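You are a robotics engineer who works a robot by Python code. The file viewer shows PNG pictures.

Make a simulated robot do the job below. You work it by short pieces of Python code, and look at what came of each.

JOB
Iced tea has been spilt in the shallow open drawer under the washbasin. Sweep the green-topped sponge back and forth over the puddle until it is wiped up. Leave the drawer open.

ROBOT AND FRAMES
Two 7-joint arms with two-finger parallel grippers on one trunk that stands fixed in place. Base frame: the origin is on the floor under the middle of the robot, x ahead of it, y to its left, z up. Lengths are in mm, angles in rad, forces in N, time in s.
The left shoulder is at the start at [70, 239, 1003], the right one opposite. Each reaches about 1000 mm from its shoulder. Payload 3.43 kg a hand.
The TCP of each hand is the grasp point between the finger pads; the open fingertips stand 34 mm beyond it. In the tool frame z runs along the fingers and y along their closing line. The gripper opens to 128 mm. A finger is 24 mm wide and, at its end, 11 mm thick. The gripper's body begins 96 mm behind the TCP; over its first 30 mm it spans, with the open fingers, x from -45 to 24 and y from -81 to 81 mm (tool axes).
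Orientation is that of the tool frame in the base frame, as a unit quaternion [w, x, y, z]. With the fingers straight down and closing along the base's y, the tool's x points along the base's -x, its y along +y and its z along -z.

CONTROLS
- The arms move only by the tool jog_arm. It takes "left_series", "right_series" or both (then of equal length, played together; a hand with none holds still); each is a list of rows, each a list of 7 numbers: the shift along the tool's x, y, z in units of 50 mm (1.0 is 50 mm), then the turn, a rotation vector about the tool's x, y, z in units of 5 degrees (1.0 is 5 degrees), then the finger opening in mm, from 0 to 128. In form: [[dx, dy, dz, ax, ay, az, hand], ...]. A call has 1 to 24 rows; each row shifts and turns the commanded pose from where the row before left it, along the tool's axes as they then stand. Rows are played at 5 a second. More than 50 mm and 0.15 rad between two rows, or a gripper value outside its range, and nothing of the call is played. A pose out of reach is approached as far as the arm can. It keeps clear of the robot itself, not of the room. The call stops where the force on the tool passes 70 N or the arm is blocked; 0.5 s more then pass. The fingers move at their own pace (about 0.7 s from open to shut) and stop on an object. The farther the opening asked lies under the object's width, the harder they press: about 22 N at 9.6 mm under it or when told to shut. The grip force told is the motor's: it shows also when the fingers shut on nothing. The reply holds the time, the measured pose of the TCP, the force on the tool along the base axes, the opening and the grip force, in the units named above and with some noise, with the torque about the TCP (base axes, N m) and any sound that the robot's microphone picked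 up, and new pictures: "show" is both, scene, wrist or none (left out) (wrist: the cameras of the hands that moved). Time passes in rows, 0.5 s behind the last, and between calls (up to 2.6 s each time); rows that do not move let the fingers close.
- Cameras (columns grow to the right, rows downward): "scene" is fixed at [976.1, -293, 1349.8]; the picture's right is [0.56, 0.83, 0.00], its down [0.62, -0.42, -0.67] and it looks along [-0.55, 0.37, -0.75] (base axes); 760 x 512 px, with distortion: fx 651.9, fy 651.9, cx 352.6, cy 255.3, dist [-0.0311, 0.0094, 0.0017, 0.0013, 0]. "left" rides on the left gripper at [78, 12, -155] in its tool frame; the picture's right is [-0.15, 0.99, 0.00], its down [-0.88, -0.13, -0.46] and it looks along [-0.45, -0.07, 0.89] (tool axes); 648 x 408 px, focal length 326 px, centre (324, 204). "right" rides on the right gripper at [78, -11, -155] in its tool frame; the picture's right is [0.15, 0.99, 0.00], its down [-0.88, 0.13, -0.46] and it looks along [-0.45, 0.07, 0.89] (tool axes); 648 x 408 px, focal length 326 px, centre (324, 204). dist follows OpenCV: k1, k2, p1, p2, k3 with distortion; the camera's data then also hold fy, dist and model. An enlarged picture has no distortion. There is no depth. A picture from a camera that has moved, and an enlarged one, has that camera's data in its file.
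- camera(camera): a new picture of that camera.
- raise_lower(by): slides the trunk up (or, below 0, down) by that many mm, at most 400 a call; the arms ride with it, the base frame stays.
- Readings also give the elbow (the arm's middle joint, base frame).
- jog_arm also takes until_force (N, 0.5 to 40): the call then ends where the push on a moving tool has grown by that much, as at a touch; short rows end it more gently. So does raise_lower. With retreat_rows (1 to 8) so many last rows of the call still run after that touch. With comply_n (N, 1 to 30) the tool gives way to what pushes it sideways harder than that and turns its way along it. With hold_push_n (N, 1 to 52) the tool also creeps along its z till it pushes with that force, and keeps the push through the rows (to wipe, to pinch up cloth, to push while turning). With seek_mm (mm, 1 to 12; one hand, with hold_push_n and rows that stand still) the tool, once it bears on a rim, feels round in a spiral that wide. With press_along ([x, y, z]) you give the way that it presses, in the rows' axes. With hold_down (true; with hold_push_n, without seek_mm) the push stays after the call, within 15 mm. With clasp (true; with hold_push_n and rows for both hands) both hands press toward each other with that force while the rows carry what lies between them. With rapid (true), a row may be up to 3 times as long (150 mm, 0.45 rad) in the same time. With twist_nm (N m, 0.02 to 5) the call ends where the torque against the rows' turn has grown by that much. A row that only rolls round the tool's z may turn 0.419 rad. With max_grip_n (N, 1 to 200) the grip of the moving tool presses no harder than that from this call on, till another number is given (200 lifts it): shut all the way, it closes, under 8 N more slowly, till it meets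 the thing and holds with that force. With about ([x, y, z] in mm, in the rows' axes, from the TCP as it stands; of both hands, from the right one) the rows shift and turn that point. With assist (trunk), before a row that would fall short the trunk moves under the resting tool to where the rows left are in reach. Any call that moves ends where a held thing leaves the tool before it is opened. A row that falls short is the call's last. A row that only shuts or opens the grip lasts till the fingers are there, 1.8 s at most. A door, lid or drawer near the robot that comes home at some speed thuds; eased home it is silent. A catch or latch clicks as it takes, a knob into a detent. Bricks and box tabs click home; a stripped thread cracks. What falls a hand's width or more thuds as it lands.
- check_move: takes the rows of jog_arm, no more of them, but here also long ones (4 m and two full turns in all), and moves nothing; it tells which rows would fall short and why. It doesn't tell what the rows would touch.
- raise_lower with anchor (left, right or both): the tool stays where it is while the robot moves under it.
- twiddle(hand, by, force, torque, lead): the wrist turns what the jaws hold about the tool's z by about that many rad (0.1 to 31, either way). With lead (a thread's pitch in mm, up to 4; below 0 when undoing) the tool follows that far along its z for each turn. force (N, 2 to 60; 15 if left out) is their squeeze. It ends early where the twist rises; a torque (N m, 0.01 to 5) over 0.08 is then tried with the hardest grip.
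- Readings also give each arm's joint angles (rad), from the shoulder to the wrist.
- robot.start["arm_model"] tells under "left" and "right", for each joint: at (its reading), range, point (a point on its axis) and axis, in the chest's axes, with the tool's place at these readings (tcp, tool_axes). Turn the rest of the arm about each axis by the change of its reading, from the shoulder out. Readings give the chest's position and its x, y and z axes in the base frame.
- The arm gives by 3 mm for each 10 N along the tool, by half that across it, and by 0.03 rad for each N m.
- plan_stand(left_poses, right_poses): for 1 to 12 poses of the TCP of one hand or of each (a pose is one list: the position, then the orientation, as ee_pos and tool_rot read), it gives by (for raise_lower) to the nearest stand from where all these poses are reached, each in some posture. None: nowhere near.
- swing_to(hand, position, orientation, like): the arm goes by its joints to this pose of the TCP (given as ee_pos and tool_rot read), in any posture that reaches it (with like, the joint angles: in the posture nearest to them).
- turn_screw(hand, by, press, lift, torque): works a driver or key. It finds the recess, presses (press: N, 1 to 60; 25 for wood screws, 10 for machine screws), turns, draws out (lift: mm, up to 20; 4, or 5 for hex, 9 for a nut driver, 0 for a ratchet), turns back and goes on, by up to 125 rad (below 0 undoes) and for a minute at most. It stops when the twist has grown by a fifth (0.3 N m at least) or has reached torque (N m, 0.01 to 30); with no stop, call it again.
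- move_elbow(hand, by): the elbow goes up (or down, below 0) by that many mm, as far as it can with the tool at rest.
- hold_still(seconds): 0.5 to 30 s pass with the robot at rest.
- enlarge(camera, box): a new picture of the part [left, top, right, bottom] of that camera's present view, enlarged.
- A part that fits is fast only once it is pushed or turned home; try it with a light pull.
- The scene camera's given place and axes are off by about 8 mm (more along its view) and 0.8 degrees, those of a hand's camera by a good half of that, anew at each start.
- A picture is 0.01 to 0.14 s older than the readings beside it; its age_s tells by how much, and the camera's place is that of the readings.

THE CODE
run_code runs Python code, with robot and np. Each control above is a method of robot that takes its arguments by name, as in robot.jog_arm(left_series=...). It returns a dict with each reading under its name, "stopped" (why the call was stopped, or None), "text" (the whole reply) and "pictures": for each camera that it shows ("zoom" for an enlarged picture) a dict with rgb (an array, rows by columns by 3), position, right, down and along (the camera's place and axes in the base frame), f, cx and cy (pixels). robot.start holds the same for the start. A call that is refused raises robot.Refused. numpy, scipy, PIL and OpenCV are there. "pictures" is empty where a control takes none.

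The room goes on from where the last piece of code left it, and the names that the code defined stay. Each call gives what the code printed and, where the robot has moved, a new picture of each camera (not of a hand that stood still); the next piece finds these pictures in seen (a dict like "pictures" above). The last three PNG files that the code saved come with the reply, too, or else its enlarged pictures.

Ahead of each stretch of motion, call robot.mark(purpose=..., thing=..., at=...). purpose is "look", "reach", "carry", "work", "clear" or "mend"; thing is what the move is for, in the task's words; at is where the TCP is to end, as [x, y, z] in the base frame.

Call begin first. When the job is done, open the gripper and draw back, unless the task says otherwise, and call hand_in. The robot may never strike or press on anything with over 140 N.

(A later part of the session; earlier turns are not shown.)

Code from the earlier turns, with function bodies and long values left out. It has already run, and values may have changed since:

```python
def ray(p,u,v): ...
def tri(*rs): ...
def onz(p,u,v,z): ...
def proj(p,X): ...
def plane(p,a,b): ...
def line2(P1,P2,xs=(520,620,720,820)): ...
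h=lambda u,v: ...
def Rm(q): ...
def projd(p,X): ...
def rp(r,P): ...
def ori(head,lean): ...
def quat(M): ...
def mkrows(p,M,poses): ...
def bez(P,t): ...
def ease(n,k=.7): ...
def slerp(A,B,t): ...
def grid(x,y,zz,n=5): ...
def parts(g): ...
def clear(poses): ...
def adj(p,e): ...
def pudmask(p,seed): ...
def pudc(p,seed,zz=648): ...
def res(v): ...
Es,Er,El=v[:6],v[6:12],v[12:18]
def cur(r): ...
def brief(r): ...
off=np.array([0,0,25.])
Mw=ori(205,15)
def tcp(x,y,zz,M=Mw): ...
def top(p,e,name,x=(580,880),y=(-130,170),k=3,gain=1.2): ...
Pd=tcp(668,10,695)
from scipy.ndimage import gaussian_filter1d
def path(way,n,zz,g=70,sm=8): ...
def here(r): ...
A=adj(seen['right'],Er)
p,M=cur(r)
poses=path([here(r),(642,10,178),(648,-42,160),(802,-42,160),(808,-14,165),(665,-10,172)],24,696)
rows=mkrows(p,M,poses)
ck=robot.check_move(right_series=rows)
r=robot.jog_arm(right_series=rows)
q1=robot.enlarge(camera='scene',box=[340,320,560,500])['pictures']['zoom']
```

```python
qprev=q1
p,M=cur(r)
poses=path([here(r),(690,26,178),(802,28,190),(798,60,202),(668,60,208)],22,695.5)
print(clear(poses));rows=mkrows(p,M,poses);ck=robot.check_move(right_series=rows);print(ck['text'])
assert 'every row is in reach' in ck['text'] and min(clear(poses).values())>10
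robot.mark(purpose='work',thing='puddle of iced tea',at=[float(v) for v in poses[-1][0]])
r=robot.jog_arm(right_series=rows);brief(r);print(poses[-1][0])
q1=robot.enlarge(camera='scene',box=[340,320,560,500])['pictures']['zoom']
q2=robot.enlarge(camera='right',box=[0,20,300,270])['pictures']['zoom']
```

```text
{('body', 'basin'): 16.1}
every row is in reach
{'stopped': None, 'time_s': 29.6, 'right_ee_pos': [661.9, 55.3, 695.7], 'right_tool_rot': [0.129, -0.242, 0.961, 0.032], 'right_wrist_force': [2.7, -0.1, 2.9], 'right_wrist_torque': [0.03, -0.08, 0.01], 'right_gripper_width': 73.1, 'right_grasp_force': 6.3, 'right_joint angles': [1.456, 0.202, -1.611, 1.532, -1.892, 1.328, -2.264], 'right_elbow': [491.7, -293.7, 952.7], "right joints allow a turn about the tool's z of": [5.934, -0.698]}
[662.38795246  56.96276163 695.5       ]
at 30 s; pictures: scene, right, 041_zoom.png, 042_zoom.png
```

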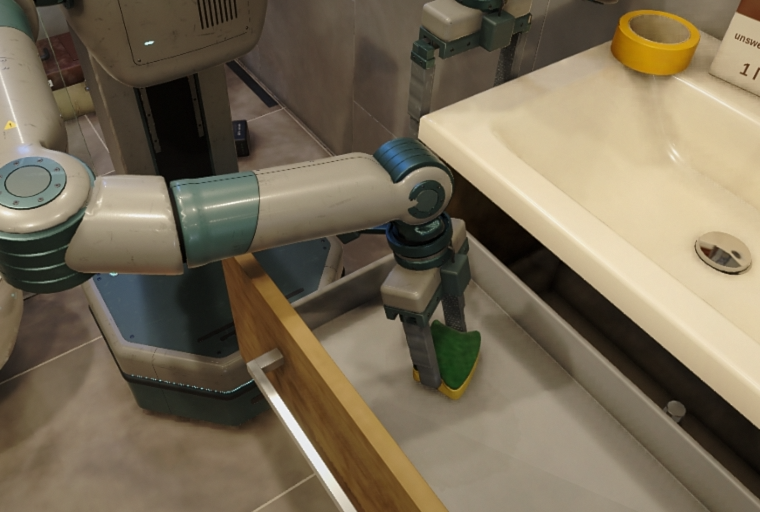

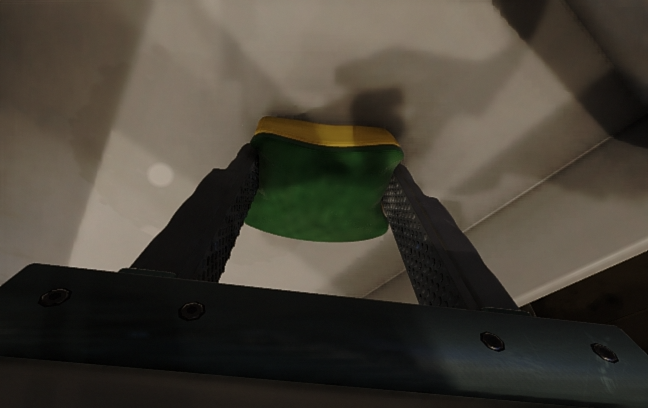

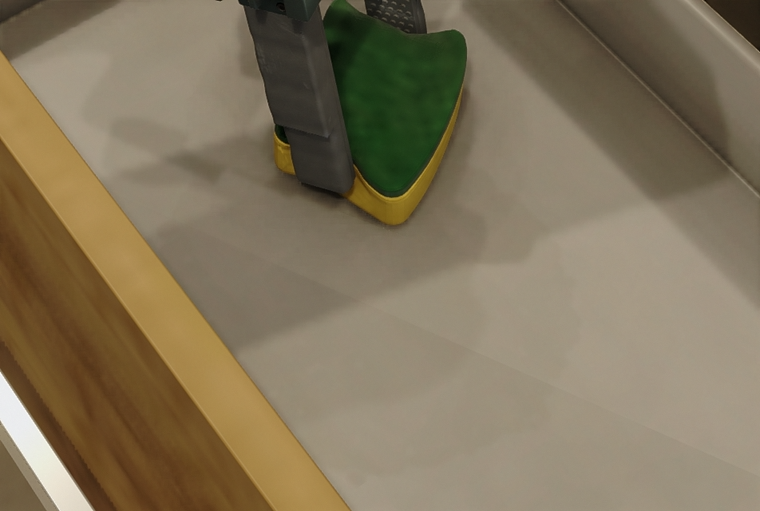

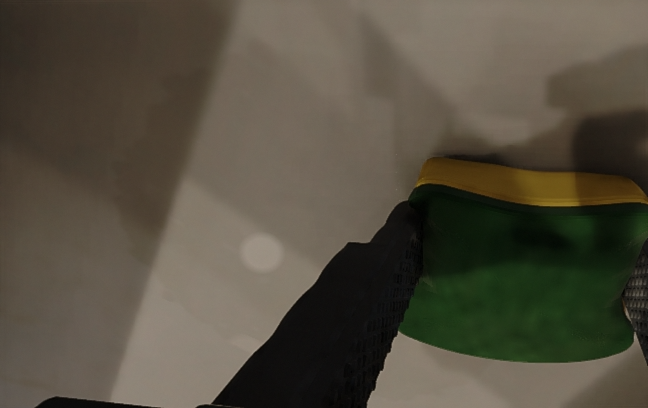

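```python
p,M=cur(r)
Mp=ori(245,15);Pp=tcp(621,94,697.5,Mp)
poses=[(bez([p,p+[-6,2,26],Pp+[2,-8,26],Pp],t),slerp(M,Mp,min(1,t/.9)),70) for t in ease(10)]
print(clear(poses));rows=mkrows(p,M,poses);ck=robot.check_move(right_series=rows);print(ck['text'])
assert 'every row is in reach' in ck['text'] and min(clear(poses).values())>10
robot.mark(purpose='carry',thing='green-topped sponge',at=[float(v) for v in Pp])
r=robot.jog_arm(right_series=rows);brief(r);print(Pp)
q1=robot.enlarge(camera='scene',box=[330,280,620,512])['pictures']['zoom']
```

```text
{('fing', 'side'): 28.5, ('body', 'basin'): 21.5, ('ring', 'basin'): 38.3}
every row is in reach
{'stopped': None, 'time_s': 32.0, 'right_ee_pos': [617.3, 88.5, 696.8], 'right_tool_rot': [0.108, -0.533, 0.837, 0.069], 'right_wrist_force': [1.2, -0.8, 4.0], 'right_wrist_torque': [-0.06, -0.08, -0.01], 'right_gripper_width': 73.2, 'right_grasp_force': 5.9, 'right_joint angles': [1.452, 0.194, -1.606, 1.571, -1.756, 1.265, -2.88], 'right_elbow': [494.5, -292.6, 952.4], "right joints allow a turn about the tool's z of": [6.283, 0.0]}
[618.26545863  88.1357571  697.5       ]
at 32 s; pictures: scene, right, 046_zoom.png
```

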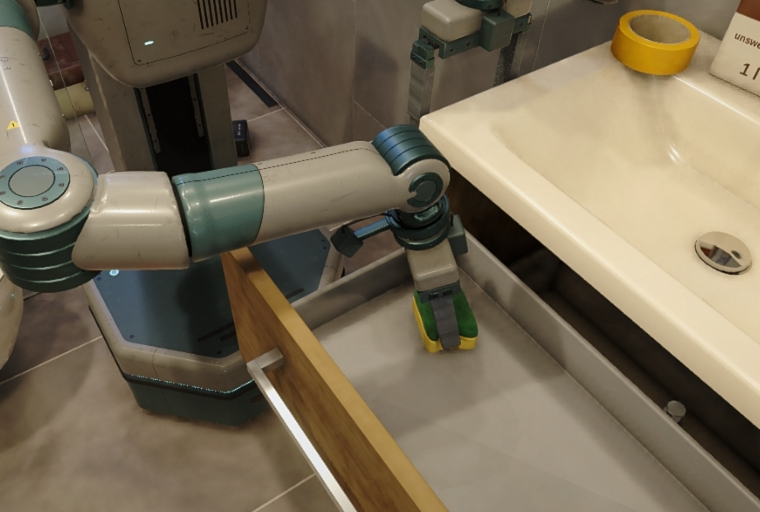

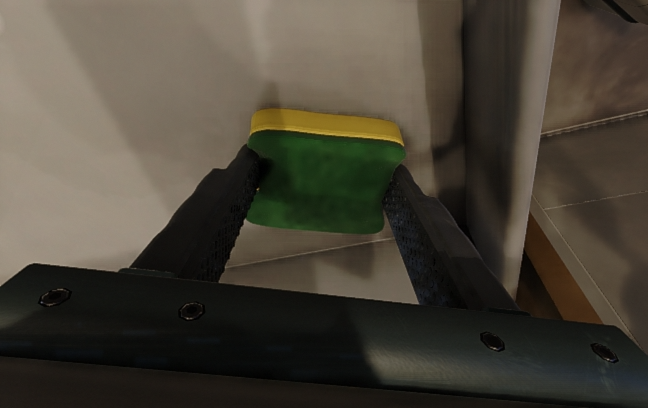

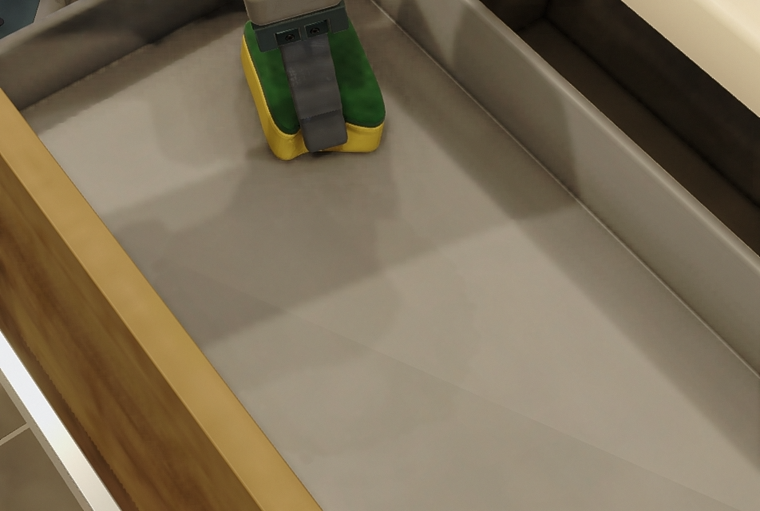

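```python
p,M=cur(r)
Pe=np.array([610,0,935.]);Me=ori(220,8)
poses=[(p,M,90),(p,M,110)]+[(bez([p,p-M[:,2]*90,p-M[:,2]*170+[15,0,0],Pe],t),slerp(M,Me,np.clip((t-.35)/.65,0,1)),110 if t<.6 else 128) for t in ease(12)]
print(clear(poses));rows=mkrows(p,M,poses);ck=robot.check_move(right_series=rows);print(ck['text'])
rows[0][:6]=[0]*6;rows[1][:6]=[0]*6
assert 'every row is in reach' in ck['text'] and min(clear(poses).values())>5
robot.mark(purpose='clear',thing='green-topped sponge',at=[float(v) for v in Pe])
r=robot.jog_arm(right_series=rows);brief(r)
q1=robot.enlarge(camera='scene',box=[300,250,620,512])['pictures']['zoom']
q2=robot.enlarge(camera='right',box=[120,20,460,270])['pictures']['zoom']
```

```text
{('fing', 'basin'): 29.0, ('fing', 'side'): 9.5, ('fing', 'back'): 38.2, ('fing', 'cabside'): 44.3, ('body', 'basin'): 23.9, ('ring', 'basin'): 37.5}
every row is in reach
{'stopped': None, 'time_s': 36.4, 'right_ee_pos': [611.2, -0.6, 934.0], 'right_tool_rot': [0.063, -0.341, 0.938, 0.024], 'right_wrist_force': [0.5, -0.5, -1.3], 'right_wrist_torque': [-0.01, 0.01, -0.02], 'right_gripper_width': 127.4, 'right_grasp_force': 0.1, 'right_joint angles': [1.801, 0.304, -1.445, 1.613, -1.422, 1.639, -2.505], 'right_elbow': [474.0, -337.5, 1102.5], "right joints allow a turn about the tool's z of": [6.109, -0.349]}
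at 36 s; pictures: scene, right, 050_zoom.png, 051_zoom.png
```

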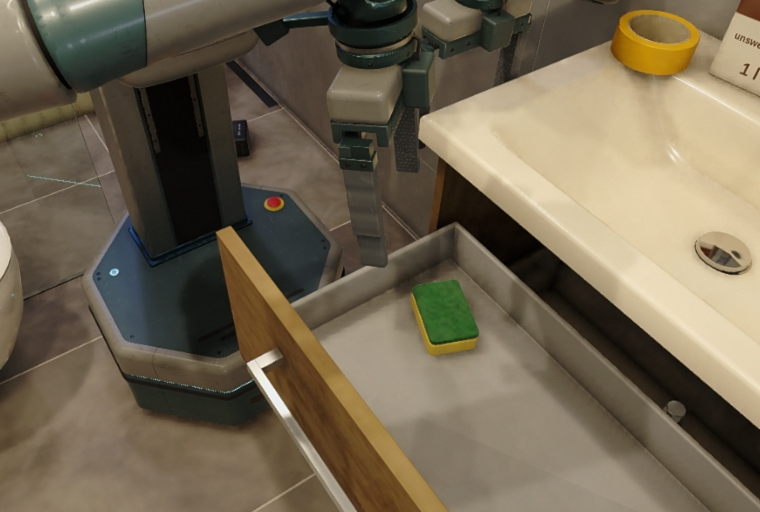

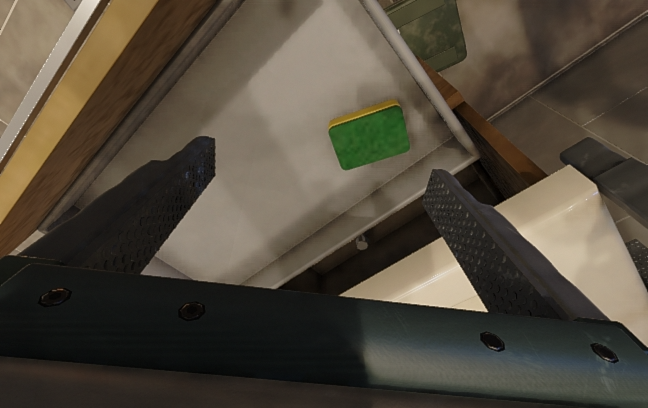

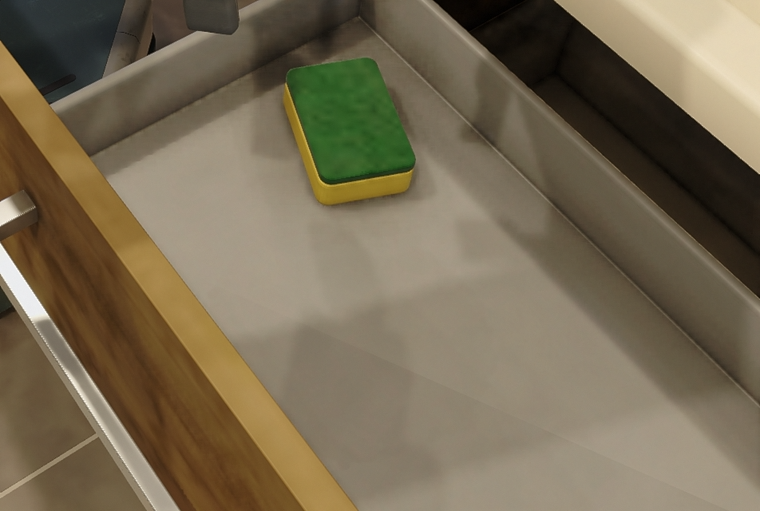

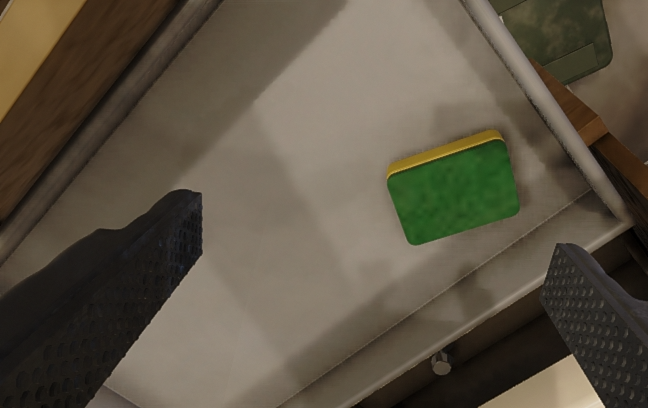

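Request:
hand_in()

```text
Handed in.
```

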